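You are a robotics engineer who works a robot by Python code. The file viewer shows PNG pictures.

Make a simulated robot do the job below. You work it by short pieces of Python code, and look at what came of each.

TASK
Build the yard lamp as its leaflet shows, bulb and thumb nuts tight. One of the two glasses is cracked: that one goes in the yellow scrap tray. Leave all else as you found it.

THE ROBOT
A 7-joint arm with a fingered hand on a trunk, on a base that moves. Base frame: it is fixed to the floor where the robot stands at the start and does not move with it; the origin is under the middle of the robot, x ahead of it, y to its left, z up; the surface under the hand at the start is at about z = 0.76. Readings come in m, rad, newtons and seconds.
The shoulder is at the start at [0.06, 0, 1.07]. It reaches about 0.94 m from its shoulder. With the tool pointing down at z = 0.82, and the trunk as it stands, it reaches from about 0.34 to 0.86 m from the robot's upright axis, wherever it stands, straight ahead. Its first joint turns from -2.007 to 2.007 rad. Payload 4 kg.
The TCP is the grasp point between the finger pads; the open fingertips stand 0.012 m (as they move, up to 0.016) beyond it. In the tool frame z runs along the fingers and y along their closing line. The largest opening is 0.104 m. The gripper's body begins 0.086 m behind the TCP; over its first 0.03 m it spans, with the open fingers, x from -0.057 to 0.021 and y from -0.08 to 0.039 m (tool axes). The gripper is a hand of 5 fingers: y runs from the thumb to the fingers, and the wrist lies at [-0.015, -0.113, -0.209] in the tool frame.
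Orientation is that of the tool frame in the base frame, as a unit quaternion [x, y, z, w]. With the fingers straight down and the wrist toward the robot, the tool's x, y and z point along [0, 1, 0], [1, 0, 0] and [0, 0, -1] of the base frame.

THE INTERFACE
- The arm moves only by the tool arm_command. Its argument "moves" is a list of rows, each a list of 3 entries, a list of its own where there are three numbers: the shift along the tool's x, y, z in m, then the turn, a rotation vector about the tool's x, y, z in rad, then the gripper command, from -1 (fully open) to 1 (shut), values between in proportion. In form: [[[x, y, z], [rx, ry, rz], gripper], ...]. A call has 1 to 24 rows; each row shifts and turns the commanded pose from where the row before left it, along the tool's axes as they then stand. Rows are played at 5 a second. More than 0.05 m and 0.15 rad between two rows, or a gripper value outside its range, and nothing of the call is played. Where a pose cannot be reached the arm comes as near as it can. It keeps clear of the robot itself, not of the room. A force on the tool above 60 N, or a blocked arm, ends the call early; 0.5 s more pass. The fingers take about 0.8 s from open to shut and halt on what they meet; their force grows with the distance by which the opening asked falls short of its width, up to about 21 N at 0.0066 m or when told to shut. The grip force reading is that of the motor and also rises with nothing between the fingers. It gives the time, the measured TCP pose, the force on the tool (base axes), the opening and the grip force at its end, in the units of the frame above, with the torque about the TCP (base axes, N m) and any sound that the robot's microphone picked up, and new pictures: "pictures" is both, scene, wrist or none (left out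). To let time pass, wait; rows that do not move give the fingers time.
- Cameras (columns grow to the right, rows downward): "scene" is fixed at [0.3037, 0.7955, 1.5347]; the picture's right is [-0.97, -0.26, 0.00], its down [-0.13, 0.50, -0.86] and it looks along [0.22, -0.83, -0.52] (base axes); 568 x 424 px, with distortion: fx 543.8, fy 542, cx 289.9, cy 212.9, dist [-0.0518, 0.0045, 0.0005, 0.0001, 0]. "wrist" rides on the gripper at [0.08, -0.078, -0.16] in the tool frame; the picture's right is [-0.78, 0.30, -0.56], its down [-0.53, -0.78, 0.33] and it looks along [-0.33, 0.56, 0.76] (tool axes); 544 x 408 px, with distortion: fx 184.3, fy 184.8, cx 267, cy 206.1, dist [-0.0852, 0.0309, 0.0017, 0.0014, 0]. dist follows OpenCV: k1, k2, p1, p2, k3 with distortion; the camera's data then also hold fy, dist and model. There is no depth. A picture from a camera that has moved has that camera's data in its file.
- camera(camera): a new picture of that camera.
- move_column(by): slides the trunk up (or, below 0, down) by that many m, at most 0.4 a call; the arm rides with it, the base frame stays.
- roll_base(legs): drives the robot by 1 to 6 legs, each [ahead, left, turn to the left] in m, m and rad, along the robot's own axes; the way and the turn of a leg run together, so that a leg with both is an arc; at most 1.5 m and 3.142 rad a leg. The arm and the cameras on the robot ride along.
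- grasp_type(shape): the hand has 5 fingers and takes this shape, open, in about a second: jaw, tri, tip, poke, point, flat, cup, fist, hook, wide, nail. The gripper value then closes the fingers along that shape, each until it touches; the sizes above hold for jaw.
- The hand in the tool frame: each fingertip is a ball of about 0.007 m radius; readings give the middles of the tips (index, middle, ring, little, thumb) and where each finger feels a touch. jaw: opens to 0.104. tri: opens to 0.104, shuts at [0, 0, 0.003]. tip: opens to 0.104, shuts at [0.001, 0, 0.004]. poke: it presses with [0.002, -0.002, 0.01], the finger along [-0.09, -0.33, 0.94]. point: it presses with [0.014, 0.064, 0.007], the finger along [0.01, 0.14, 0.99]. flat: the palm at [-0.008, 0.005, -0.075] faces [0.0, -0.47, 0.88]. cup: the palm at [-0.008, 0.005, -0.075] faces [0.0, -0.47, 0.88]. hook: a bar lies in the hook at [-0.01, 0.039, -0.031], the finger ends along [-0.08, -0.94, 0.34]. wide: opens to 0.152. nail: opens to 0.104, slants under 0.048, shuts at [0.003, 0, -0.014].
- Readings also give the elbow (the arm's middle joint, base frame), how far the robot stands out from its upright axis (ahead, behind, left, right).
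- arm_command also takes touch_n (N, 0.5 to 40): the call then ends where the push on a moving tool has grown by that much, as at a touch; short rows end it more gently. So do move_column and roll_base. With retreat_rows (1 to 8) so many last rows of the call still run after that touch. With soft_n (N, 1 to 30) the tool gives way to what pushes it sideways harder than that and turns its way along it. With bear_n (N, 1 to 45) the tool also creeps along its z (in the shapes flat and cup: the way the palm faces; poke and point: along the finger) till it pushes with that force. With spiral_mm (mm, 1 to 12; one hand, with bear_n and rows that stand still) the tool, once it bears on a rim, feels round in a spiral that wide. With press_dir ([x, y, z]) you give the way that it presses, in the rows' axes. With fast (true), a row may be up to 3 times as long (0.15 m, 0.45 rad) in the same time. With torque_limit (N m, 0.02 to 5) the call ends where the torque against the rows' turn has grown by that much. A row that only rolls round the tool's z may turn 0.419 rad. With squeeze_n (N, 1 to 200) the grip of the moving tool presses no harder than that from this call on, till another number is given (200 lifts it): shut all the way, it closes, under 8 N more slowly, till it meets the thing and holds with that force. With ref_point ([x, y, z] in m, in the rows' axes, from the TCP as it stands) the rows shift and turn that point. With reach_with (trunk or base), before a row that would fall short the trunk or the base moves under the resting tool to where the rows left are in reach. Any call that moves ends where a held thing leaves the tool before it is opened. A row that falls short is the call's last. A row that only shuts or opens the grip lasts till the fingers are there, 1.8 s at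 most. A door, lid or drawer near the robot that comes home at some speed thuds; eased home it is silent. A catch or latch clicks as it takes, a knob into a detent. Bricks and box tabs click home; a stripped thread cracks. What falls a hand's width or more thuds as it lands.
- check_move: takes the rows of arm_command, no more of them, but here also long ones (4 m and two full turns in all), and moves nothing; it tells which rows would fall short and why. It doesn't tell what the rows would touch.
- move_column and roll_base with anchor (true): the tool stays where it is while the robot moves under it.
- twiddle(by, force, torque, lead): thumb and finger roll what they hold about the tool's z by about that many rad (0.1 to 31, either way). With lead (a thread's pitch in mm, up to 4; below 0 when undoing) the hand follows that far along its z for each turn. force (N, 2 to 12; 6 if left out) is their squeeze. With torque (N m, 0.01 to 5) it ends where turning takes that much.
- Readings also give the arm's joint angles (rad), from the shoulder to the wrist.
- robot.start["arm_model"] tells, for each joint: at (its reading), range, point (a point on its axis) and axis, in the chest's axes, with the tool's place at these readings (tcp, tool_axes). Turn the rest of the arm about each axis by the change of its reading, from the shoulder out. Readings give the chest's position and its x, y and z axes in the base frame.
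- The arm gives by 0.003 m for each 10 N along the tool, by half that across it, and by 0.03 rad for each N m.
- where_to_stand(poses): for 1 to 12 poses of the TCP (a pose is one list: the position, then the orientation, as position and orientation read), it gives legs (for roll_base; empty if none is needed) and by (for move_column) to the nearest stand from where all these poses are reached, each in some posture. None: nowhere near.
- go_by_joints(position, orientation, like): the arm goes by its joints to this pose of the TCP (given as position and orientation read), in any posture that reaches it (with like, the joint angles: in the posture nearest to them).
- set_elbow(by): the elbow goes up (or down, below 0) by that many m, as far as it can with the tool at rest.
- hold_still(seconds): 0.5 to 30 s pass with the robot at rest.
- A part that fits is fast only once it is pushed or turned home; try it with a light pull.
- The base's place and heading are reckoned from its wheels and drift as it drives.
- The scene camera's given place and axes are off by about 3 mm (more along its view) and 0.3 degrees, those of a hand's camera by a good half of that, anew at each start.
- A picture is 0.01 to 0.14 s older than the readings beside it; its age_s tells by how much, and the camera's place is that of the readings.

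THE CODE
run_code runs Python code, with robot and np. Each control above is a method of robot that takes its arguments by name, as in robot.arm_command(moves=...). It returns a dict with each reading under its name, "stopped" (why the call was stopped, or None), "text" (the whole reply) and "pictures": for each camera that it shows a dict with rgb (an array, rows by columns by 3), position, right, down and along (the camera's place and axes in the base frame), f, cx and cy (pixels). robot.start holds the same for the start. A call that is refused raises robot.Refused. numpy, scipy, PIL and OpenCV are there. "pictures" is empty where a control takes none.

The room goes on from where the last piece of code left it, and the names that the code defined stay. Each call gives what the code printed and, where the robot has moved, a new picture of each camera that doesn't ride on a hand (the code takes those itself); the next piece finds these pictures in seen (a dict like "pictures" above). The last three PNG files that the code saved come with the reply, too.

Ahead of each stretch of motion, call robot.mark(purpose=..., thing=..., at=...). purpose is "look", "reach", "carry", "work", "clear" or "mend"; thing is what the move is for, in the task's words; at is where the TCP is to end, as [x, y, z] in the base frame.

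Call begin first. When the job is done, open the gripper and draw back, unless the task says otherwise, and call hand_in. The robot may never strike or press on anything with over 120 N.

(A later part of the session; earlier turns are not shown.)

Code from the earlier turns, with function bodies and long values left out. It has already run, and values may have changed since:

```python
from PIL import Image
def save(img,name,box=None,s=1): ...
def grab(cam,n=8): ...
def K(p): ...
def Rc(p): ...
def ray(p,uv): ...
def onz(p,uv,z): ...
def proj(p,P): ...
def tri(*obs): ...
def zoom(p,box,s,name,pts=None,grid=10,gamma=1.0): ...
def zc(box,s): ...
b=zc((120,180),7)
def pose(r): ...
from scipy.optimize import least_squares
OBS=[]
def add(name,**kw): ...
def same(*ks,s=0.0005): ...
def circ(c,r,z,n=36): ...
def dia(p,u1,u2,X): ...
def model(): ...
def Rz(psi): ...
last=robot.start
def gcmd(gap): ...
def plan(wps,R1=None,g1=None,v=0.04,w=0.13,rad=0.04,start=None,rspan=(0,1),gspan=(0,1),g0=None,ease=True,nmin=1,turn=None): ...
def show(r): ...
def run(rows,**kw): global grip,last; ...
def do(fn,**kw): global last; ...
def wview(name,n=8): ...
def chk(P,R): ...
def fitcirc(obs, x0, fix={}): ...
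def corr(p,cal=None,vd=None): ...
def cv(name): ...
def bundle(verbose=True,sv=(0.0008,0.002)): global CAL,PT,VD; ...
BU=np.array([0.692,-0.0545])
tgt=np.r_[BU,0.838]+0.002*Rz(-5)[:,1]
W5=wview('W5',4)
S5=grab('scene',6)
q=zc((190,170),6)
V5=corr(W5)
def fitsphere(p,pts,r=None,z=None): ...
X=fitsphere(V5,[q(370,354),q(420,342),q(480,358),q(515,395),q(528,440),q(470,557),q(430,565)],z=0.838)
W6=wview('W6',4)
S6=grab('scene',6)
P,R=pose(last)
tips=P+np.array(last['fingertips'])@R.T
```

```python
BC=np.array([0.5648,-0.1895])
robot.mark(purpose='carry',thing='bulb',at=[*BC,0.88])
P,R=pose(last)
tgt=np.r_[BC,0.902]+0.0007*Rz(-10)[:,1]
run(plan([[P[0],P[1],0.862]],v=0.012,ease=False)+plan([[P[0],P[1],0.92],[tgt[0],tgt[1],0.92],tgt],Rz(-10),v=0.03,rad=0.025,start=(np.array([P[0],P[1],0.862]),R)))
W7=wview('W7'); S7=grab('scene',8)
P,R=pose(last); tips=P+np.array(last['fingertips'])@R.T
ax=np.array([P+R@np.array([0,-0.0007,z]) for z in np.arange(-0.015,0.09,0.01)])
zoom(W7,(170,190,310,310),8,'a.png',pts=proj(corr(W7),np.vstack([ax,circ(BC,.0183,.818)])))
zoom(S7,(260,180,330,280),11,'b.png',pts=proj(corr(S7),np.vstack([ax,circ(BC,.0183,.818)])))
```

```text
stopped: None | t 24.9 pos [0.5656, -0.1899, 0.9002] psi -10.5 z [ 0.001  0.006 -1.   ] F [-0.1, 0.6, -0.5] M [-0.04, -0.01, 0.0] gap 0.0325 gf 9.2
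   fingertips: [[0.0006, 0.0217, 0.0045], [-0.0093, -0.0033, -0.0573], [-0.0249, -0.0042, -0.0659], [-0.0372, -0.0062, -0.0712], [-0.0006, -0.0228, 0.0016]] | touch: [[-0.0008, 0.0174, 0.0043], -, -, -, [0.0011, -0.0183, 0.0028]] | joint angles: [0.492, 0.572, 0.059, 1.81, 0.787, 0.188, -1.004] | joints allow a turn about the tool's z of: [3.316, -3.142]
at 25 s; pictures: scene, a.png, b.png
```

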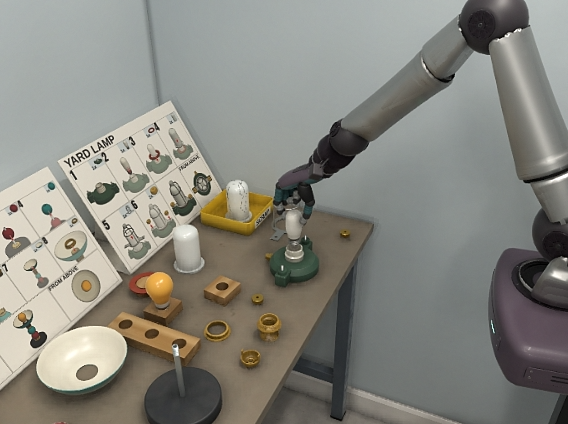

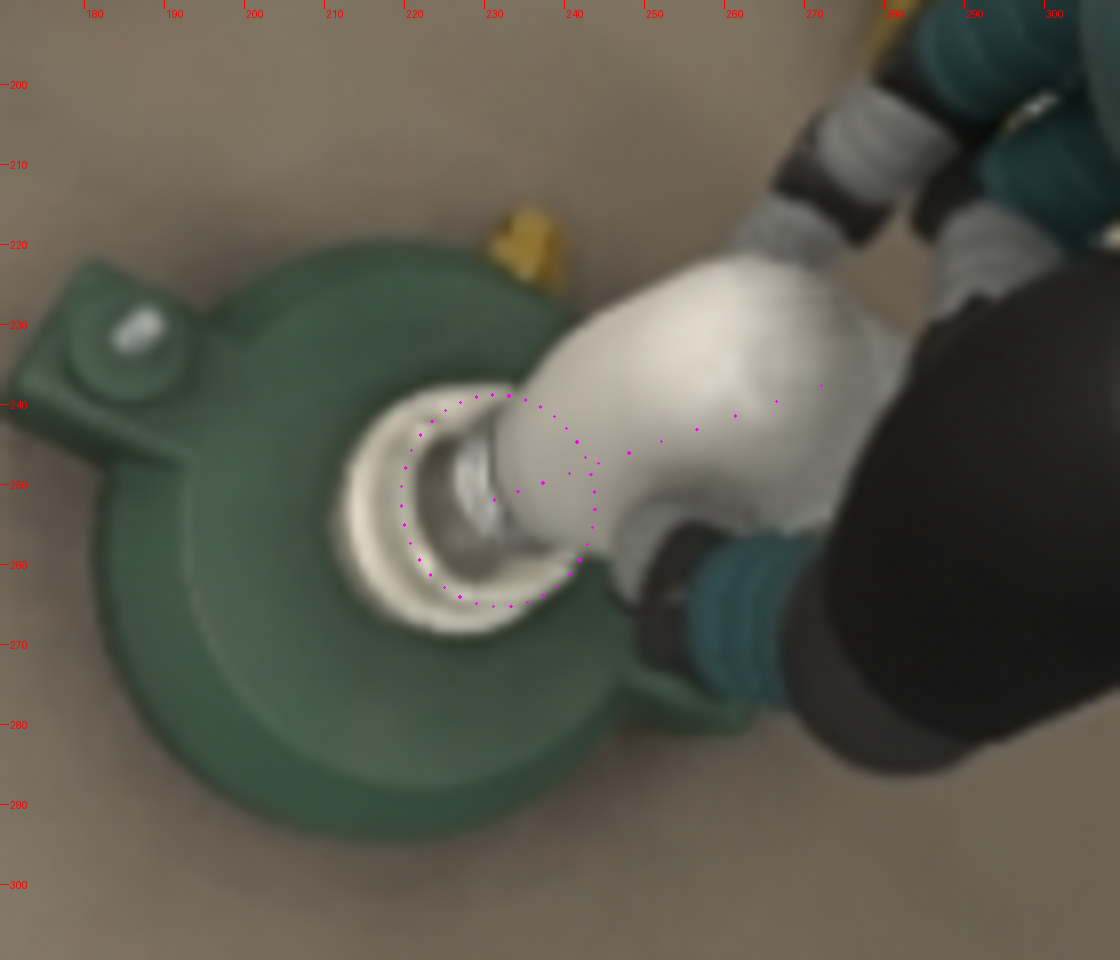

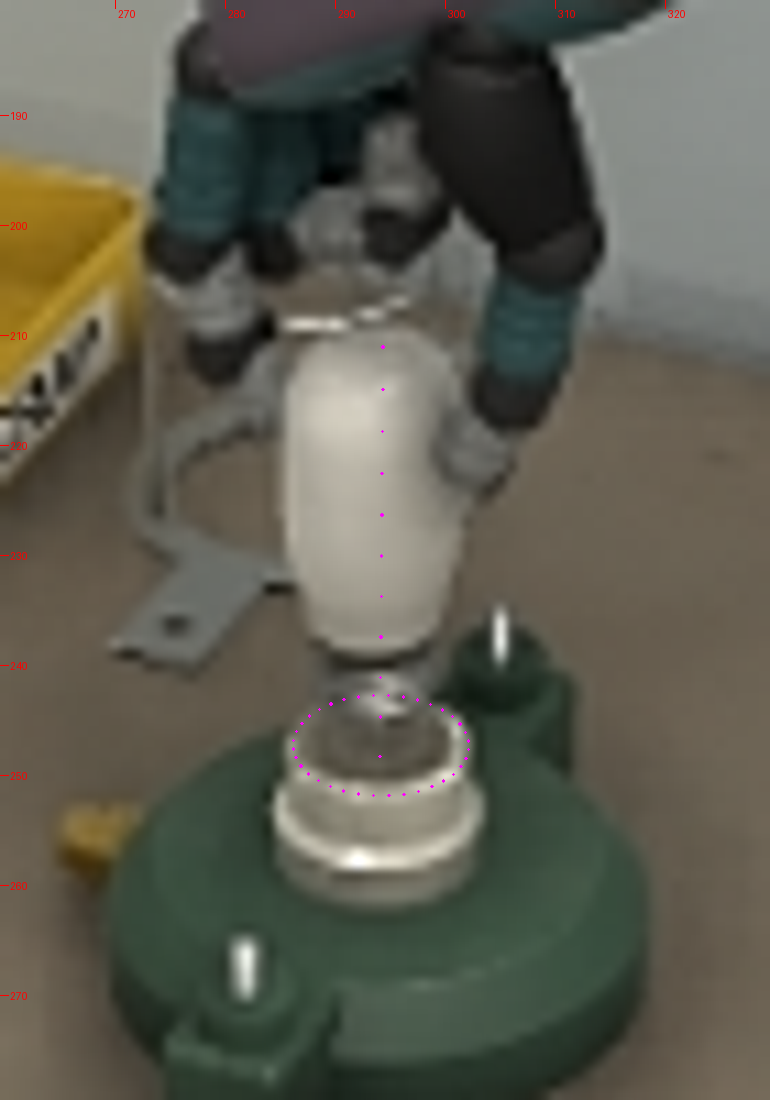

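```python
q=zc((170,190),8)
add('stud1_top',W7=q(150,321)); add('stud1_bot',W7=q(126,340))
P,R=pose(last)
tgt=P+R@np.array([-0.001,-0.0005,0]); 
rows=plan([[tgt[0],tgt[1],0.895]],Rz(-10.5),v=0.005,ease=False)+[[[0,0,0.003],[0,0,0],1.0]]*10
run(rows,touch_n=2.5)
W8=wview('W8',4); S8=grab('scene',8)
P,R=pose(last)
ax=np.array([P+R@np.array([0,-0.0007,z]) for z in np.arange(-0.015,0.09,0.01)])
zoom(W8,(170,190,310,310),8,'a.png',pts=proj(corr(W8),np.vstack([ax,circ(BC,.0183,.818)])))
zoom(S8,(260,180,330,280),11,'b.png',pts=proj(corr(S8),np.vstack([ax,circ(BC,.0183,.818)])))
```

```text
stopped: stopped in row 10: the force on the tool changed by as much as was asked; the commanded pose now lies on the row's line, as far along as the tool got | t 27.5 pos [0.5642, -0.1899, 0.8782] psi -10.4 z [ 0.003 -0.003 -1.   ] F [-0.8, 1.0, -0.7] M [-0.01, -0.02, 0.0] gap 0.0325 gf 9.2
   fingertips: [[-0.0002, 0.0213, 0.003], [-0.0093, -0.0033, -0.0573], [-0.0249, -0.0042, -0.0659], [-0.0372, -0.0062, -0.0712], [0.0007, -0.0243, 0.0035]] | touch: [[-0.0015, 0.0166, 0.0039], -, -, -, [0.0009, -0.0183, 0.0039]] | joint angles: [0.565, 0.621, 0.155, 1.822, 0.801, 0.11, -1.059] | joints allow a turn about the tool's z of: [3.491, -3.142] | stopped in row 10: the force on the tool changed by as much as was asked; the commanded pose now lies on the row's line, as far along as the tool got
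at 28 s; pictures: scene, a.png, b.png
```

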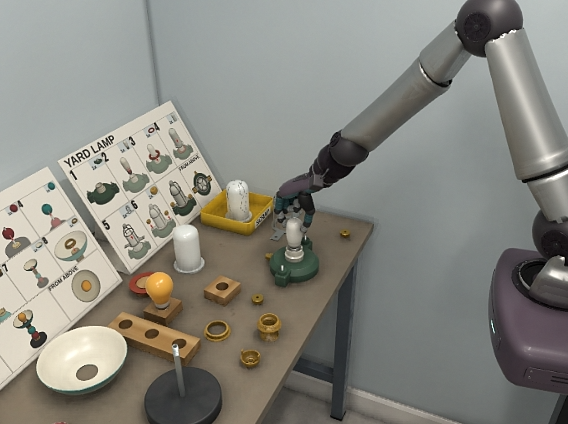

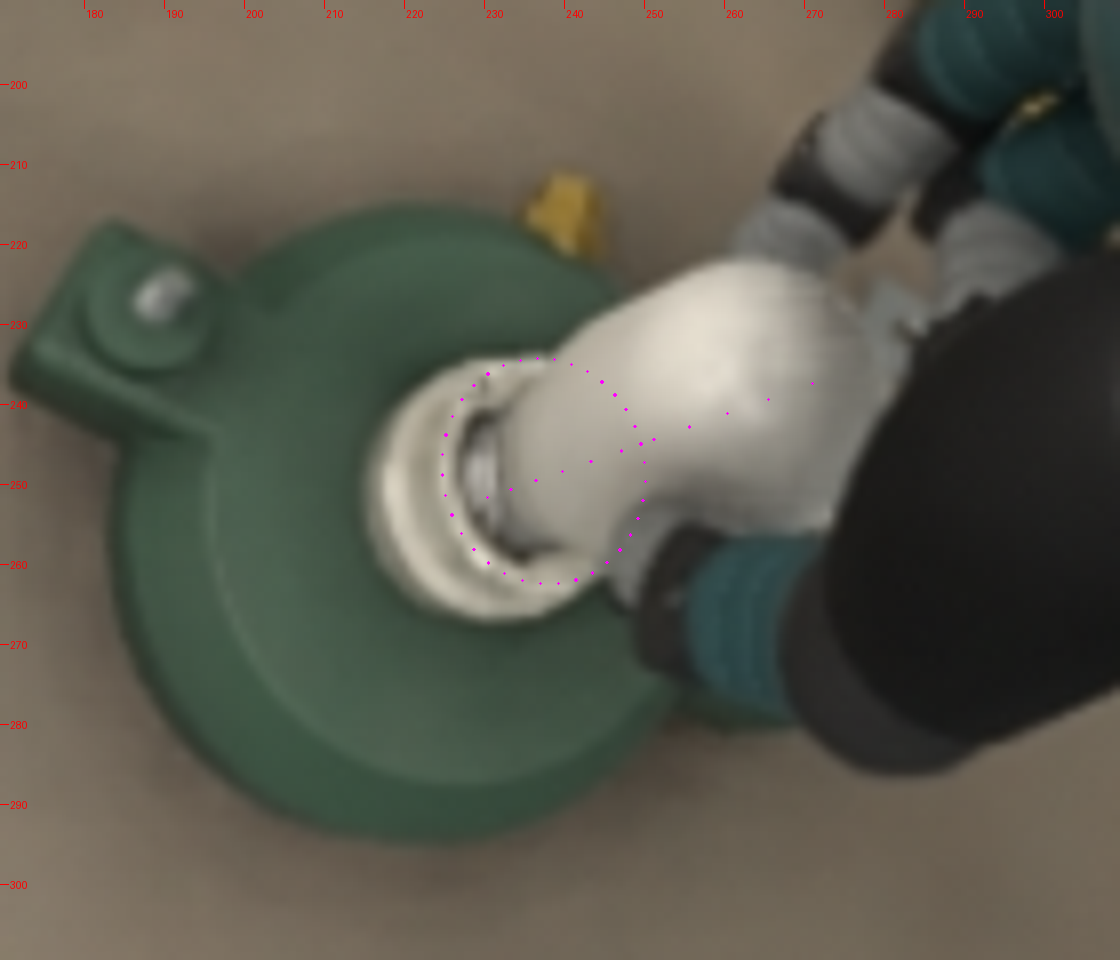

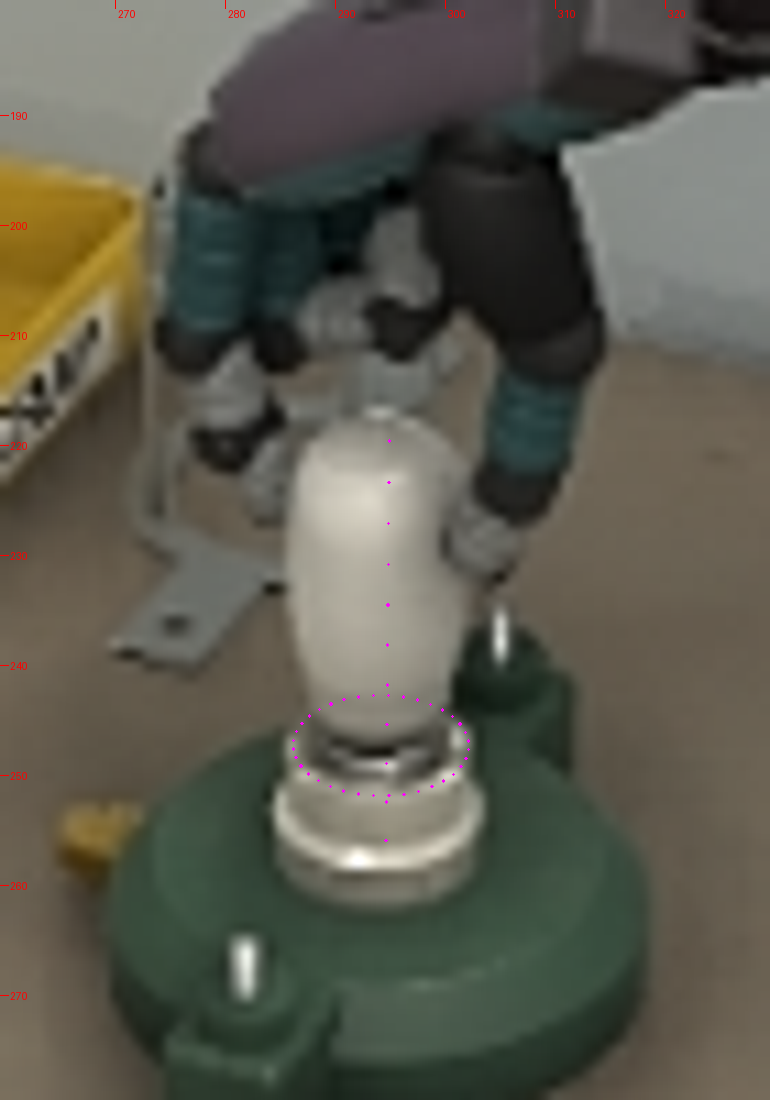

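```python
robot.mark(purpose='work',thing='bulb',at=[*BC,0.870])
do(robot.twiddle,by=6.3,force=6,torque=0.15,lead=3.5)
S9=grab('scene',8); W9=wview('W9',4)
im1=zoom(S8,(270,200,320,270),11,None); im2=zoom(S9,(270,200,320,270),11,None)
def side(ims,name):
    im=Image.new('RGB',(sum(i.width for i in ims),max(i.height for i in ims))); x=0
    for i in ims: im.paste(i,(x,0)); x+=i.width
    im.save(name)
side([im1,im2],'b.png'); zoom(W9,(170,190,310,310),6,'a.png')
```

```text
stopped: None | t 48.0 pos [0.5633, -0.1896, 0.8755] psi -10.4 z [ 0.003 -0.003 -1.   ] F [0.3, 0.9, 0.3] M [-0.02, 0.04, 0.02] gap 0.0357 gf 0.0
   fingertips: [[0.0093, 0.0235, 0.0041], [-0.009, -0.003, -0.0514], [-0.0257, -0.005, -0.0603], [-0.0368, -0.0071, -0.0662], [-0.009, -0.0249, 0.0031]] | joint angles: [0.578, 0.63, 0.171, 1.822, 0.801, 0.098, -1.068] | fingers rolled: 6.336 | strokes: 10
at 48 s; pictures: scene, b.png, a.png
```

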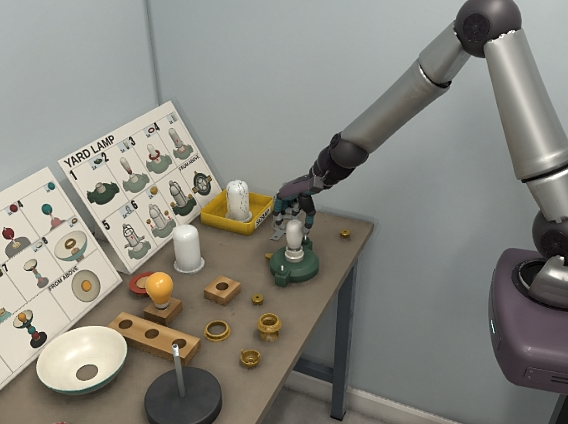

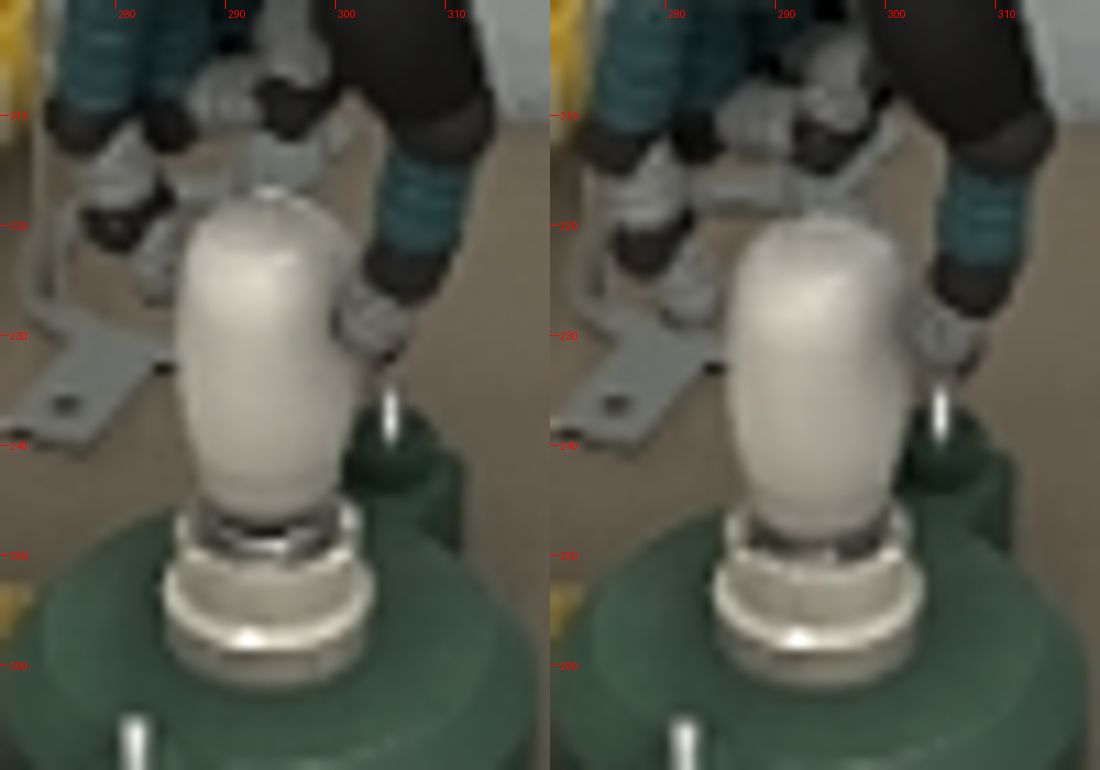

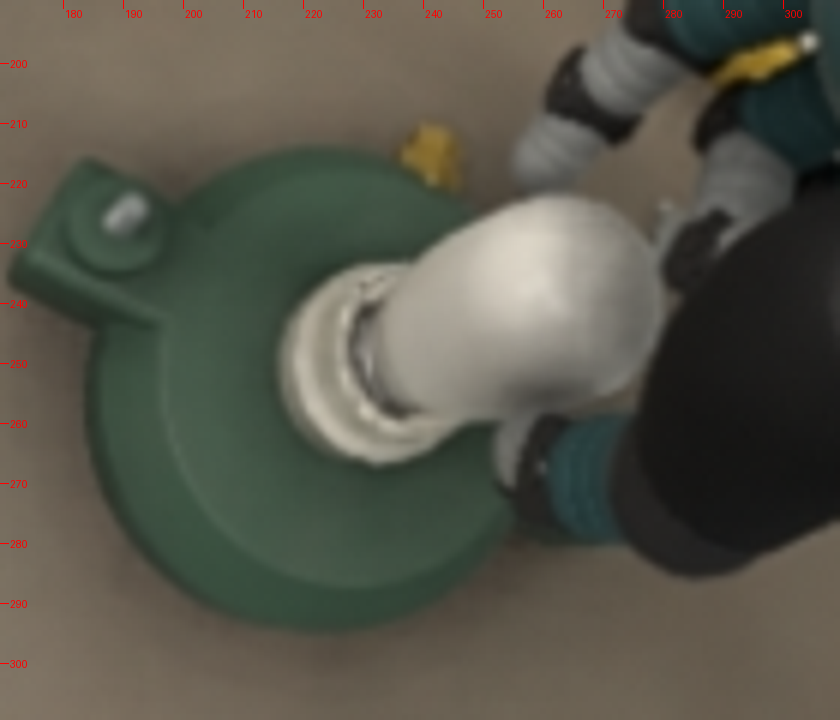

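```python
do(robot.twiddle,by=16,force=7,torque=0.15,lead=3.6)
S10=grab('scene',8); W10=wview('W10',4)
side([zoom(S9,(270,200,320,270),11,None),zoom(S10,(270,200,320,270),11,None)],'b.png'); zoom(W10,(170,190,310,310),6,'a.png')
```

```text
stopped: the twist at the wrist rose to the torque asked for | t 97.8 pos [0.5581, -0.1761, 0.8716] psi -8.5 z [ 0.018 -0.003 -1.   ] F [-7.7, 7.6, 6.7] M [-0.13, -0.28, 0.22] gap 0.0449 gf 0.1
   mean force: [-6.61, 5.01, 4.23] | fingertips: [[-0.0012, 0.0293, 0.0043], [-0.0074, -0.004, -0.0473], [-0.0251, -0.0074, -0.0557], [-0.0363, -0.0087, -0.0611], [-0.0005, -0.0298, 0.0026]] | touch: [[-0.004, 0.0415, -0.0073], -, -, -, -] | joint angles: [0.679, 0.642, 0.311, 1.864, 0.787, 0.031, -1.117] | fingers rolled: 14.294 | strokes: 20 | stopped: the twist at the wrist rose to the torque asked for
at 98 s; pictures: scene, b.png, a.png
```

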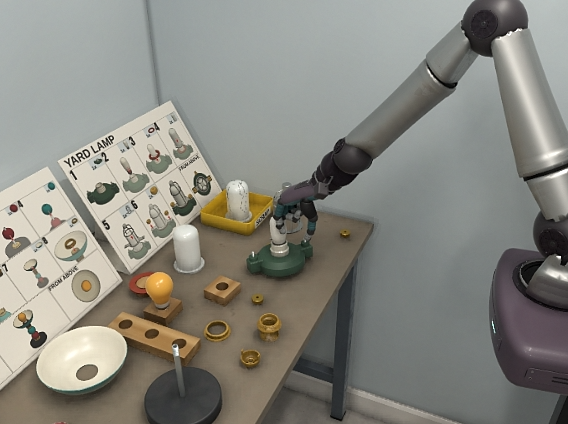

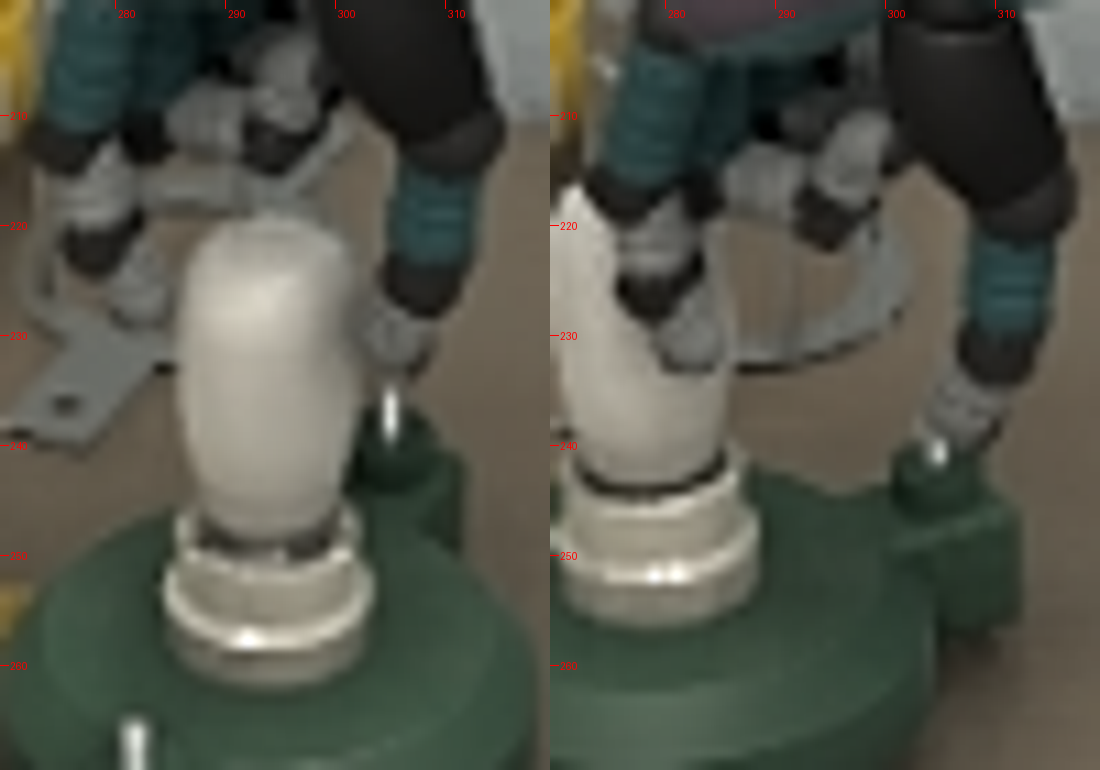

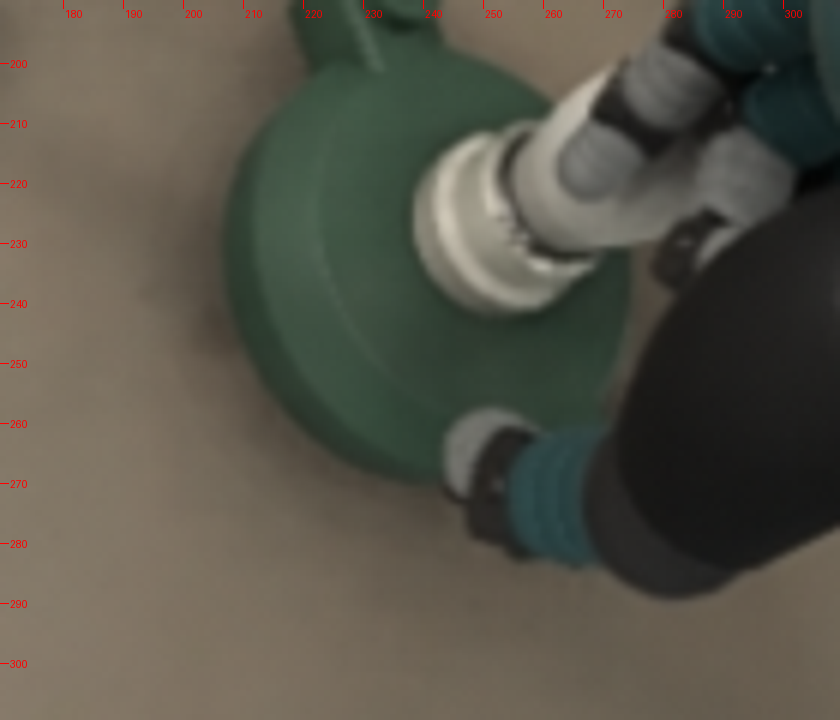

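```python
zoom(S10,(235,170,335,290),10,'b.png'); zoom(W10,(150,130,350,320),6,'a.png')
print(last['text'])
```

```text
t: 97.8
position: [0.5581, -0.1761, 0.8716]
orientation: [0.758, 0.653, 0.006, 0.007]
wrist_force: [-7.7, 7.6, 6.7]
mean force: [-6.61, 5.01, 4.23]
moment: [-0.13, -0.28, 0.22]
finger_gap: 0.0449
gripper_force: 0.1
shape: tip
fingertips: [[-0.0012, 0.0293, 0.0043], [-0.0074, -0.004, -0.0473], [-0.0251, -0.0074, -0.0557], [-0.0363, -0.0087, -0.0611], [-0.0005, -0.0298, 0.0026]]
touch: [[-0.004, 0.0415, -0.0073], -, -, -, -]
joint angles: [0.679, 0.642, 0.311, 1.864, 0.787, 0.031, -1.117]
elbow: [0.222, -0.1305, 1.3486]
trunk travel left (down, up): [-0.65, 0.34]
robot x, y, heading: [-0.0017, 0.0004, -0.002]
stands out: [0.61, 0.276, 0.276, 0.276]
chest position: [-0.0001, 0.0005, 1.0703]
chest axes: [[1.0, 0.0001, -0.0001], [-0.0001, 1.0, -0.0007], [0.0001, 0.0007, 1.0]]
fingers rolled: 14.294
strokes: 20
stopped: the twist at the wrist rose to the torque asked for
at 98 s; pictures: b.png, a.png
```

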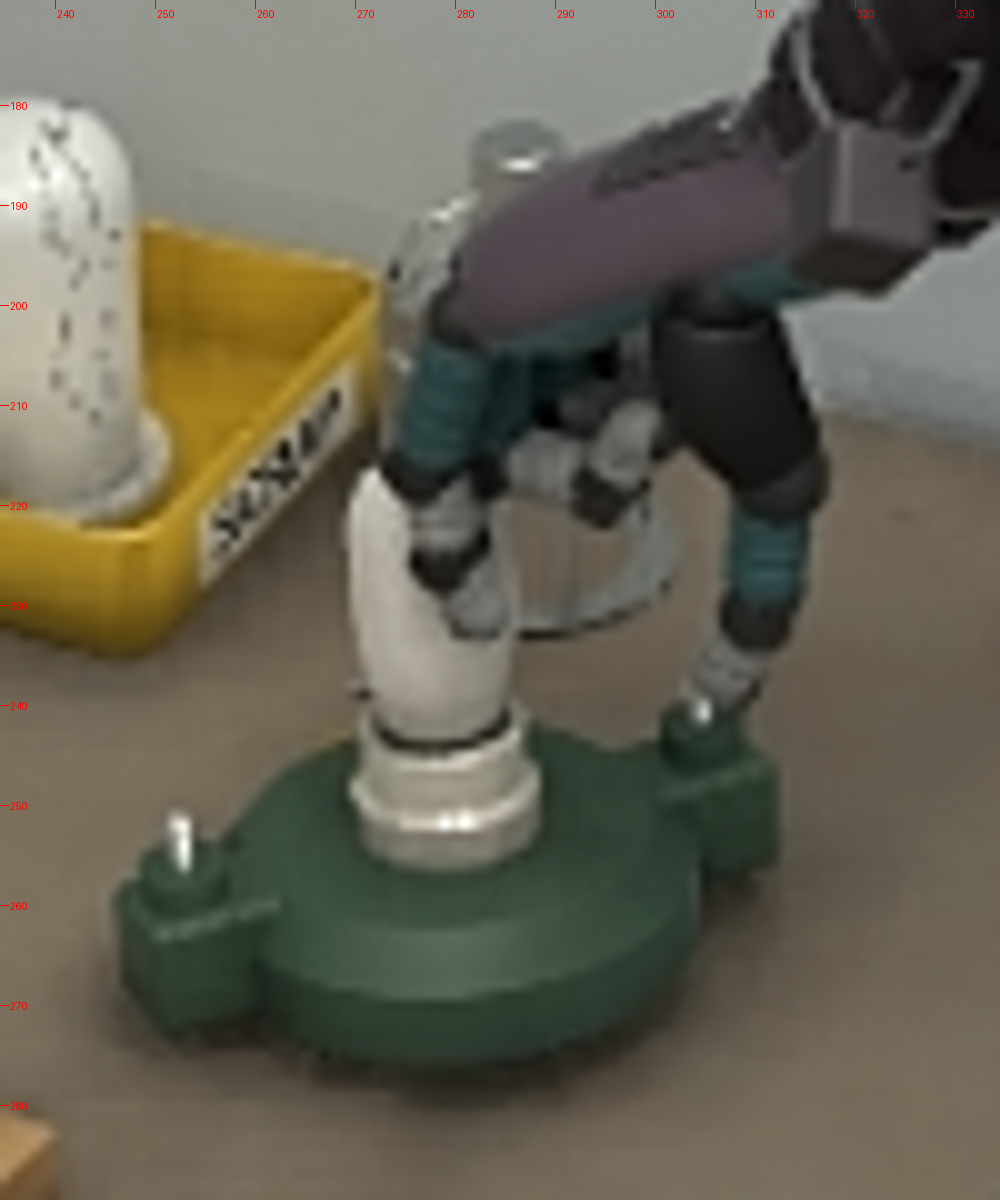

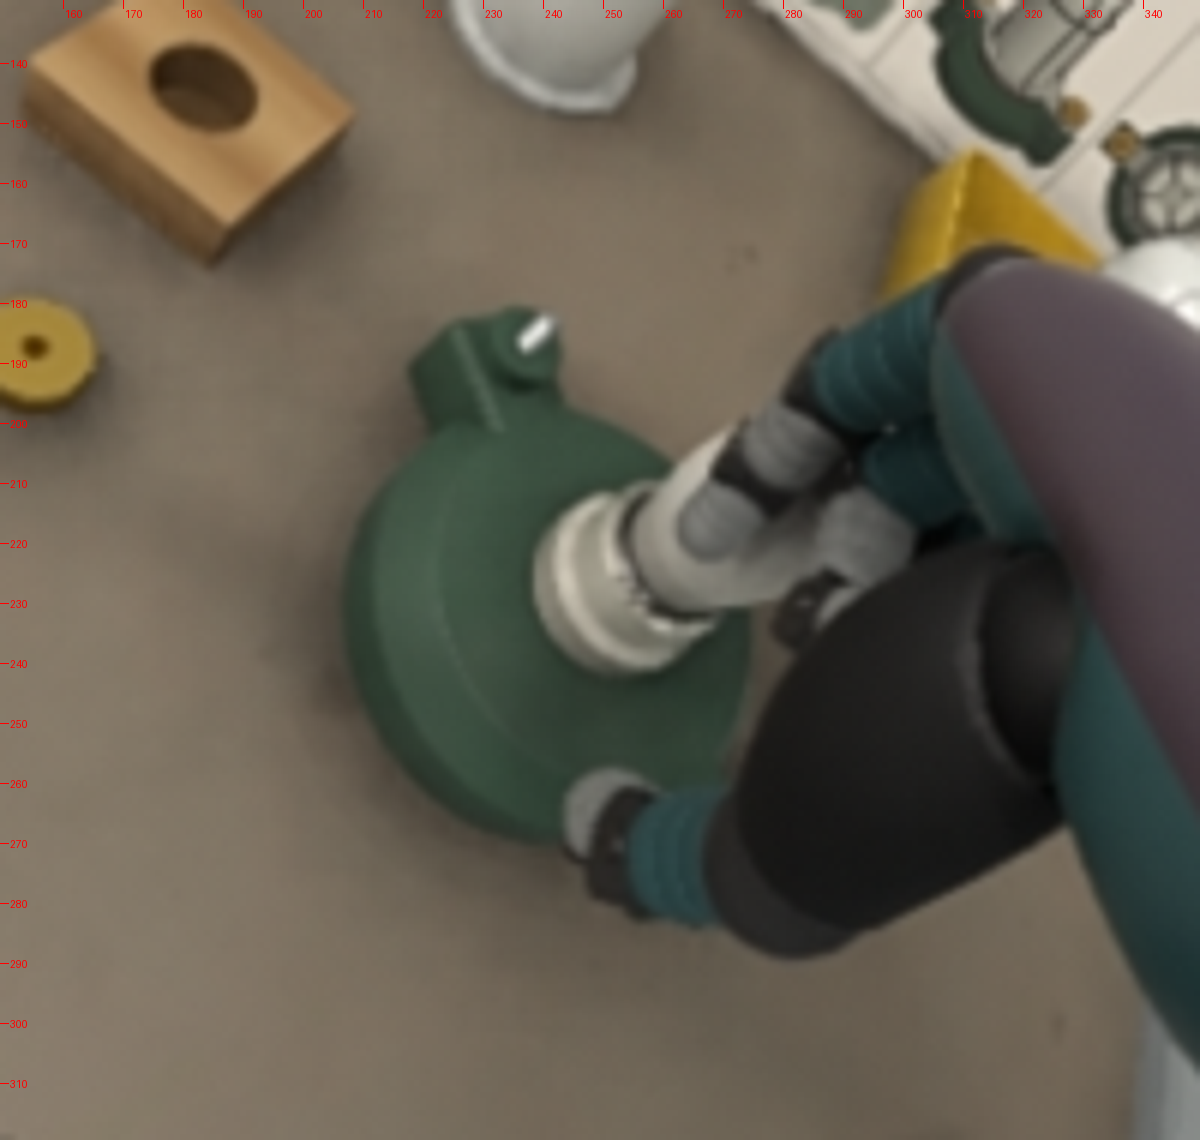

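```python
P,R=pose(last); grip=gcmd(0.045)
robot.mark(purpose='mend',thing='bulb',at=(P+[-0.008,0.006,0.035]).tolist())
run(plan([P+[-0.008,0.006,0.010]],v=0.0025,ease=False)+plan([P+[-0.008,0.006,0.035]],v=0.008,ease=False,start=(P+[-0.008,0.006,0.010],R)))
S11=grab('scene',10); W11=wview('W11',8)
zoom(S11,(235,170,335,290),10,'b.png'); zoom(W11,(150,130,350,320),6,'a.png')
```

```text
stopped: None | t 100.3 pos [0.5507, -0.1735, 0.9041] psi -9.2 z [ 0.011 -0.001 -1.   ] F [0.0, -0.5, 0.6] M [0.03, 0.01, 0.01] gap 0.046 gf 0.0
   fingertips: [[0.0002, 0.0297, 0.0045], [-0.0074, -0.004, -0.0473], [-0.0251, -0.0074, -0.0557], [-0.0363, -0.0087, -0.0611], [-0.0005, -0.0298, 0.0026]] | joint angles: [0.557, 0.531, 0.157, 1.883, 0.78, 0.138, -1.03] | joints allow a turn about the tool's z of: [3.491, -3.316]
at 100 s; pictures: scene, b.png, a.png
```

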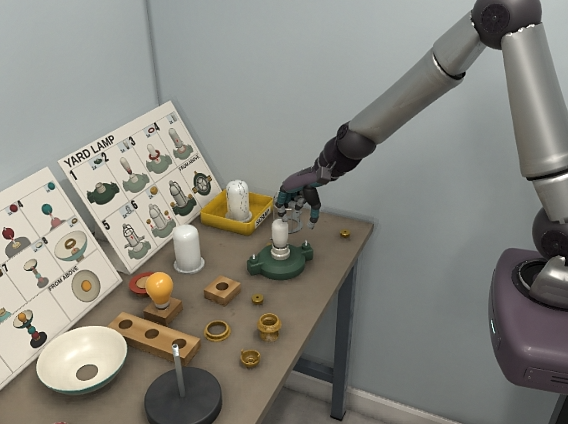

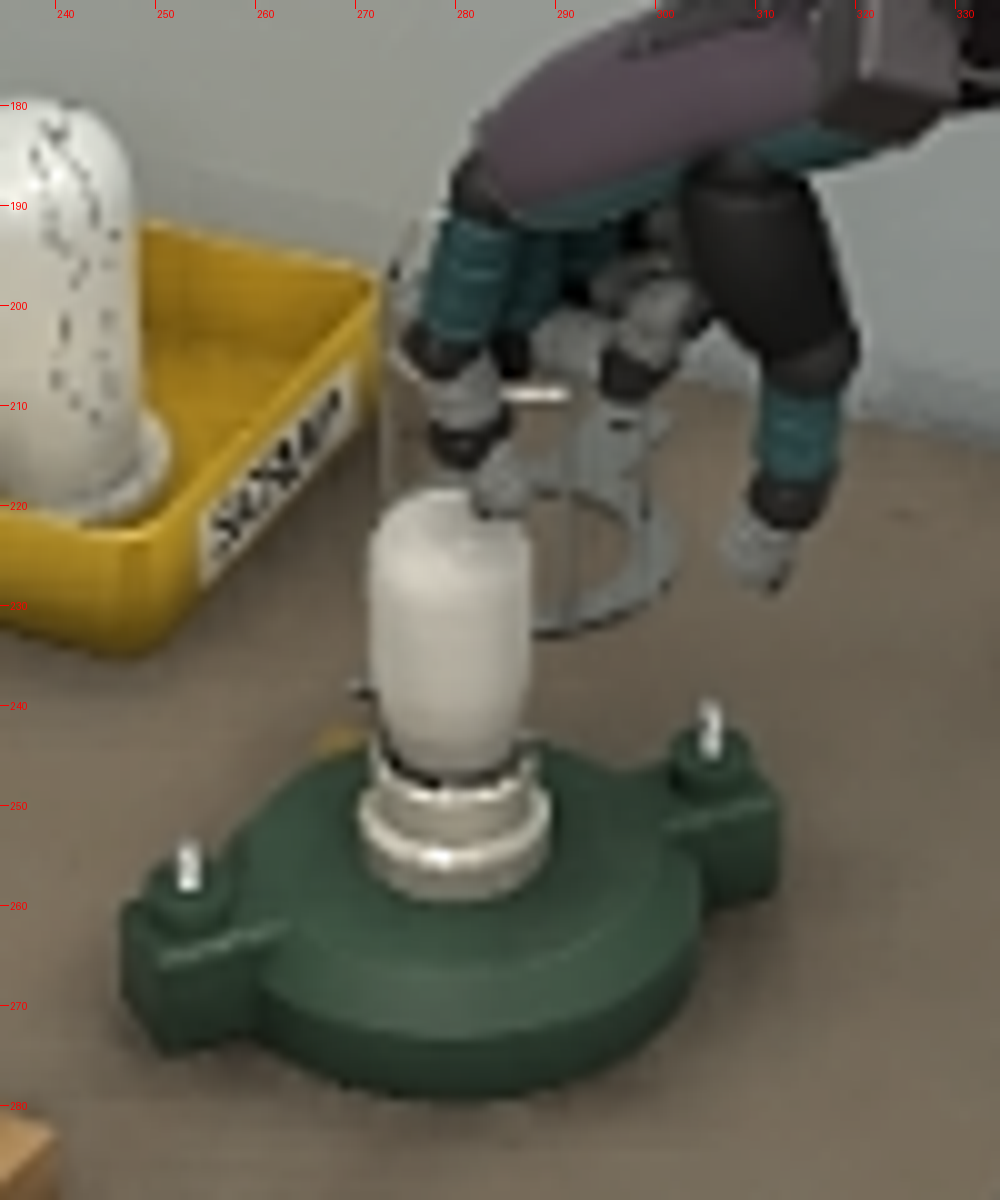

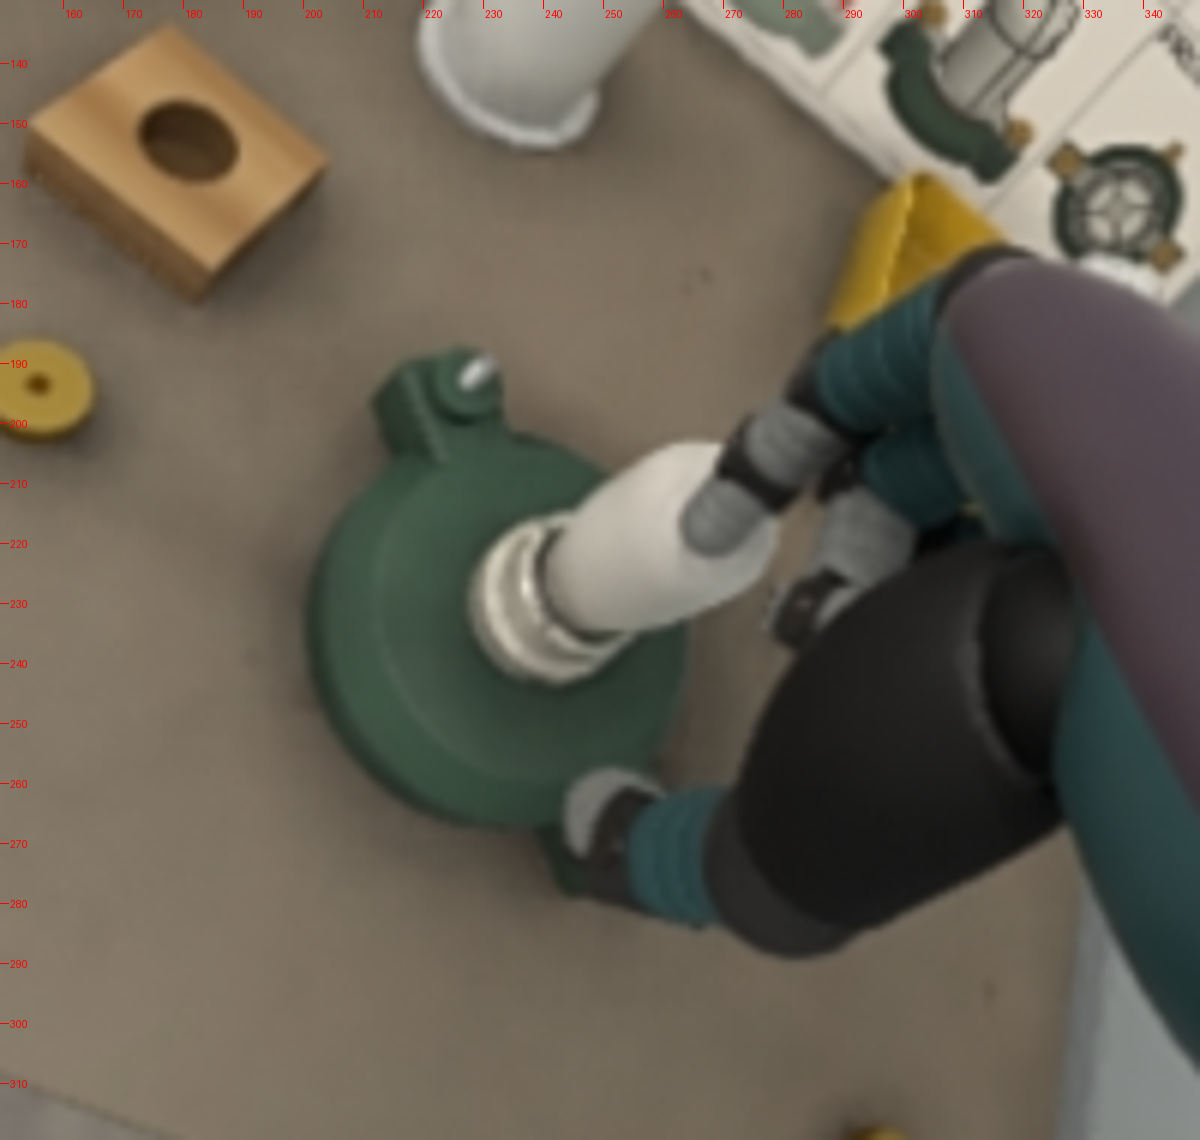

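```python
qs=zc((235,170),10); qw=zc((150,130),6)
add('nut1',W11=qw(38,384)); add('blk_c1',W11=qw(28,124)); add('blk_c2',W11=qw(215,265)); add('blk_c3',W11=qw(330,160)); add('blk_c4',W11=qw(170,24))
add('leaf_n2',W11=qw(1067,160)); add('leaf_n3',W11=qw(1165,257)); add('leaf_n5',W11=qw(1019,133))
OBS[:]=[o for o in OBS if not (o[0]=='blk_c3' and o[1]=='W0')]
bundle(False)
S=cv('S'); V=cv('W11')
s1=onz(S,qs(189,885),0.7993); s2=onz(S,qs(711,751),0.7993); print(s1,s2,(s1+s2)/2,np.linalg.norm(s1-s2),np.degrees(np.arctan2(*(s1-s2)[1::-1])))
print(tri((S,qs(189,885)),(V,qw(468,382))),tri((S,qs(189,848)),(V,qw(487,364))))
bc=fitcirc([(V,[qw(*u) for u in [(307,620),(325,530),(380,475),(560,445),(688,640),(350,750),(430,812),(500,828)]]),(S,[qs(*u) for u in [(460,1102),(330,1075),(600,1070),(690,990)]])],[.6,-.2,.762,.057],{2:.762})
print(tri((S,qs(450,565)),(V,qw(700,517))))
Xs=fitsphere(V,[qw(650,452),qw(700,441),qw(777,530),qw(765,572),qw(730,598)],r=0.0187,z=0.868)
for p_,nm in ((S8,'S8'),(S9,'S9')): pass
def top_z(Sp,uv,C):
    o,dv=ray(Sp,uv); t=((np.r_[C,0]-o)[:2]@dv[:2])/(dv[:2]@dv[:2]); return (o+t*dv)[2]
zz=zc((270,200),11)
print('silhouette tops',top_z(S,zz(272,189),BC),top_z(S,zz(819-550,212),BC),top_z(S,qs(450,489),(s1+s2)[:2]/2),'in block',top_z(S,b(705,546),BU))
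```

```text
cal [-0.0032  0.0009 -0.0046  0.0045  0.0036  0.0023 -0.0001  0.001  -0.0012
 -0.0017 -0.0016 -0.0016] cost 49.9
W0 [-0.      0.0004  0.0006 -0.     -0.0012 -0.002 ]
W1 [-0.0008 -0.0003  0.0003  0.0011  0.0008  0.0008]
W11 [ 0.0008 -0.      0.0002 -0.0002 -0.0007  0.0007]
W3 [ 0.0009  0.0005 -0.0006  0.0001 -0.0009 -0.001 ]
W4 [-0.0005 -0.0002 -0.0004 -0.0006 -0.      0.001 ]
W7 [-0.0005 -0.0006 -0.0001 -0.0004  0.0003  0.0002]
[('leaf_x2', 'S', array([0.13, 1.24])), ('bring', 'W0', array([ 0.76, -0.08])), ('cagehole2', 'W1', array([ 0.1 , -0.71])), ('blk_c2', 'W11', array([-0.45,  0.71])), ('blk_c3', 'W11', array([ 1.15, -0.51]))]
[ 0.65055789 -0.14890541  0.7993    ] [ 0.54821425 -0.23258396  0.7993    ] [ 0.59938607 -0.19074469  0.7993    ] 0.13219803715726355 39.270232346603024
(array([ 0.6507, -0.1498,  0.7985]), [0.0002, 0.0002]) (array([ 0.6511, -0.1503,  0.8091]), [0.0006, 0.0006])
[ 0.6038 -0.1956  0.762   0.0626] rms px 0.67
(array([ 0.6006, -0.1925,  0.8683]), [0.0004, 0.0004])
[ 0.5994 -0.192 ] [ 0.47 -0.08 -0.14  0.56 -0.02]
silhouette tops 0.9006039702678675 0.8951168182482465 0.8896664214189389 in block 0.8590756917360944
at 100 s; pictures: none, as the robot has not moved
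```

```python
BC=np.array([0.5995,-0.1915])
tgt=np.r_[BC,0.868]+0.002*Rz(0)[:,1]
robot.mark(purpose='mend',thing='bulb',at=tgt.tolist())
do(robot.grasp_type,shape='tri')
run(plan([[tgt[0],tgt[1],0.908],tgt],Rz(0),g1=gcmd(0.056),g0=-1.0,v=0.018,rad=0.02,gspan=(0.5,1),rspan=(0,0.6)))
print(tgt)
W12=wview('W12',4); S12=grab('scene',6)
P,R=pose(last); tips=P+np.array(last['fingertips'])@R.T
zoom(W12,(190,170,330,310),6,'a.png',pts=proj(corr(W12),np.vstack([tips,circ(BC,.0185,.868)])))
zoom(S12,(235,180,325,280),10,'b.png',pts=proj(corr(S12),tips))
```

```text
stopped: None | t 101.2 pos [0.5507, -0.1737, 0.9042] psi -9.2 z [ 0.011 -0.001 -1.   ] F [0.4, -0.4, -0.4] M [-0.03, -0.03, 0.0] gap 0.0944 gf 0.2
   fingertips: [[0.008, 0.0586, 0.0034], [-0.0078, 0.0532, 0.0042], [-0.0251, -0.0074, -0.0557], [-0.0363, -0.0087, -0.0611], [-0.0004, -0.0578, 0.0018]] | joint angles: [0.555, 0.531, 0.155, 1.883, 0.78, 0.138, -1.03]
stopped: None | t 104.1 pos [0.6033, -0.1905, 0.8666] psi 0.0 z [ 0.    -0.003 -1.   ] F [0.1, -0.4, -0.3] M [0.0, 0.01, 0.02] gap 0.0562 gf 0.1
   fingertips: [[0.0086, 0.035, 0.004], [-0.0092, 0.0358, 0.004], [-0.0252, -0.0071, -0.0555], [-0.0372, -0.0068, -0.0617], [0.0008, -0.0359, 0.0028]] | joint angles: [0.593, 0.74, 0.199, 1.649, 0.705, 0.234, -1.134] | joints allow a turn about the tool's z of: [2.967, -2.618]
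[ 0.6015 -0.1915  0.868 ]
at 104 s; pictures: scene, a.png, b.png
```

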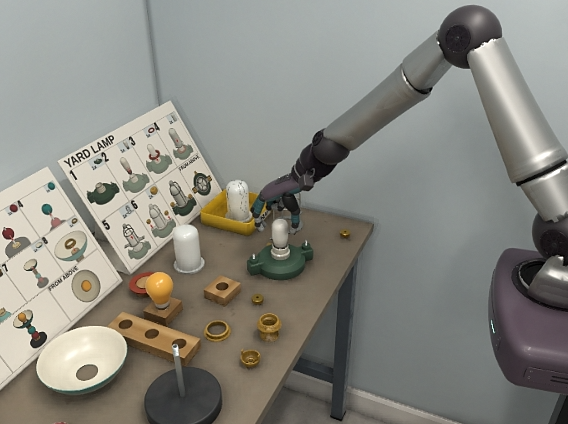

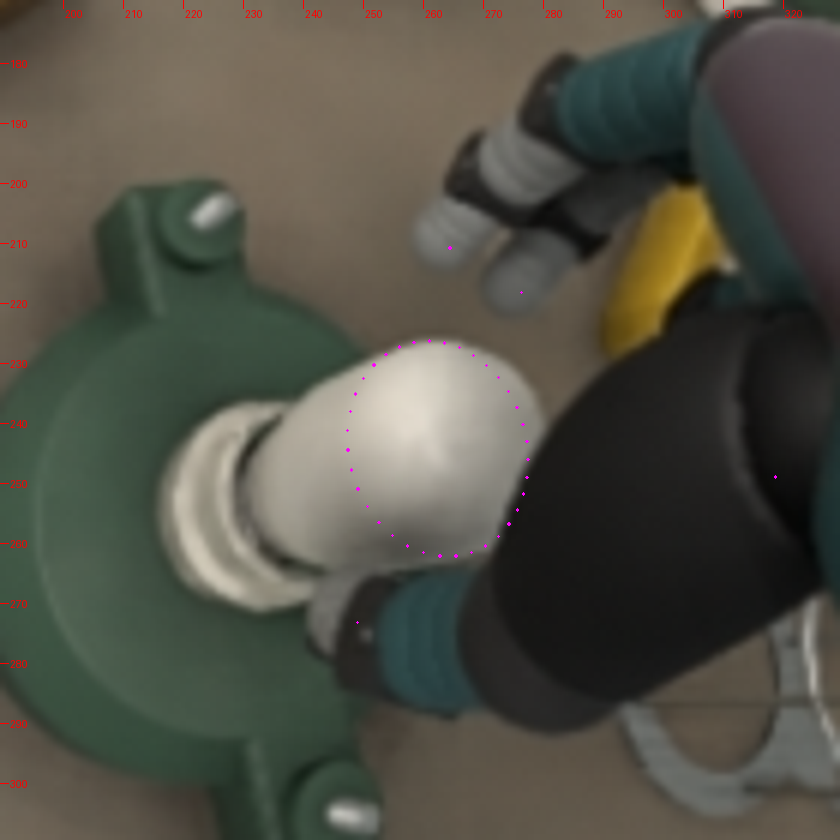

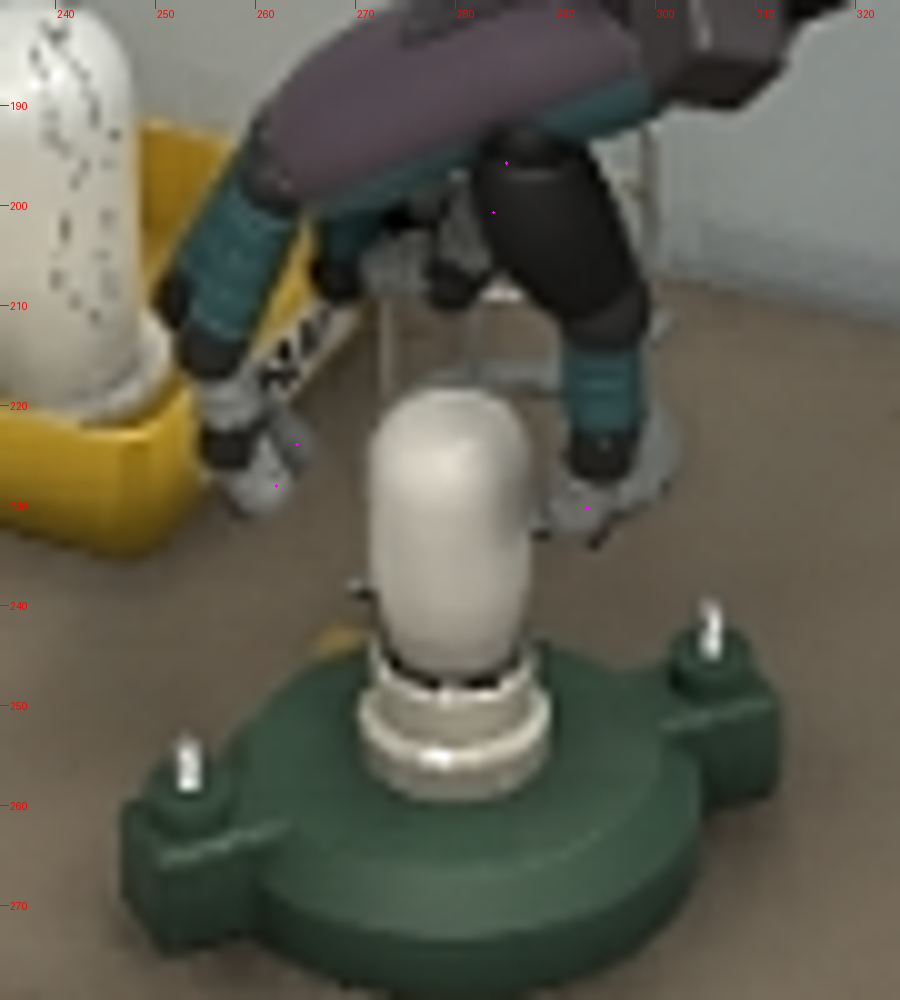

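```python
run([[[-0.0015,-0.004,0],[0,0,0],gcmd(0.046)],[[0,0,0],[0,0,0],gcmd(0.046)],[[0,0,0],[0,0,0],1.0],[[0,0,0],[0,0,0],1.0],[[0,0,0],[0,0,0],1.0]],squeeze_n=14)
```

```text
stopped: None | t 106.5 pos [0.5991, -0.192, 0.8676] psi 0.2 z [ 0.    -0.003 -1.   ] F [0.6, 1.2, 0.3] M [-0.03, 0.0, 0.02] gap 0.0291 gf 9.5
   mean force: [0.31, -0.09, 0.15] | fingertips: [[0.0089, 0.0188, 0.0037], [-0.0094, 0.0179, 0.0042], [-0.0249, -0.0068, -0.0596], [-0.0361, -0.0073, -0.0658], [-0.0002, -0.0257, 0.003]] | touch: [[0.0066, 0.0144, 0.0039], [-0.0082, 0.0129, 0.0036], -, -, [0.0009, -0.0221, 0.0033]] | joint angles: [0.609, 0.735, 0.211, 1.662, 0.705, 0.232, -1.145] | joints allow a turn about the tool's z of: [3.142, -2.618]
at 107 s; pictures: scene
```

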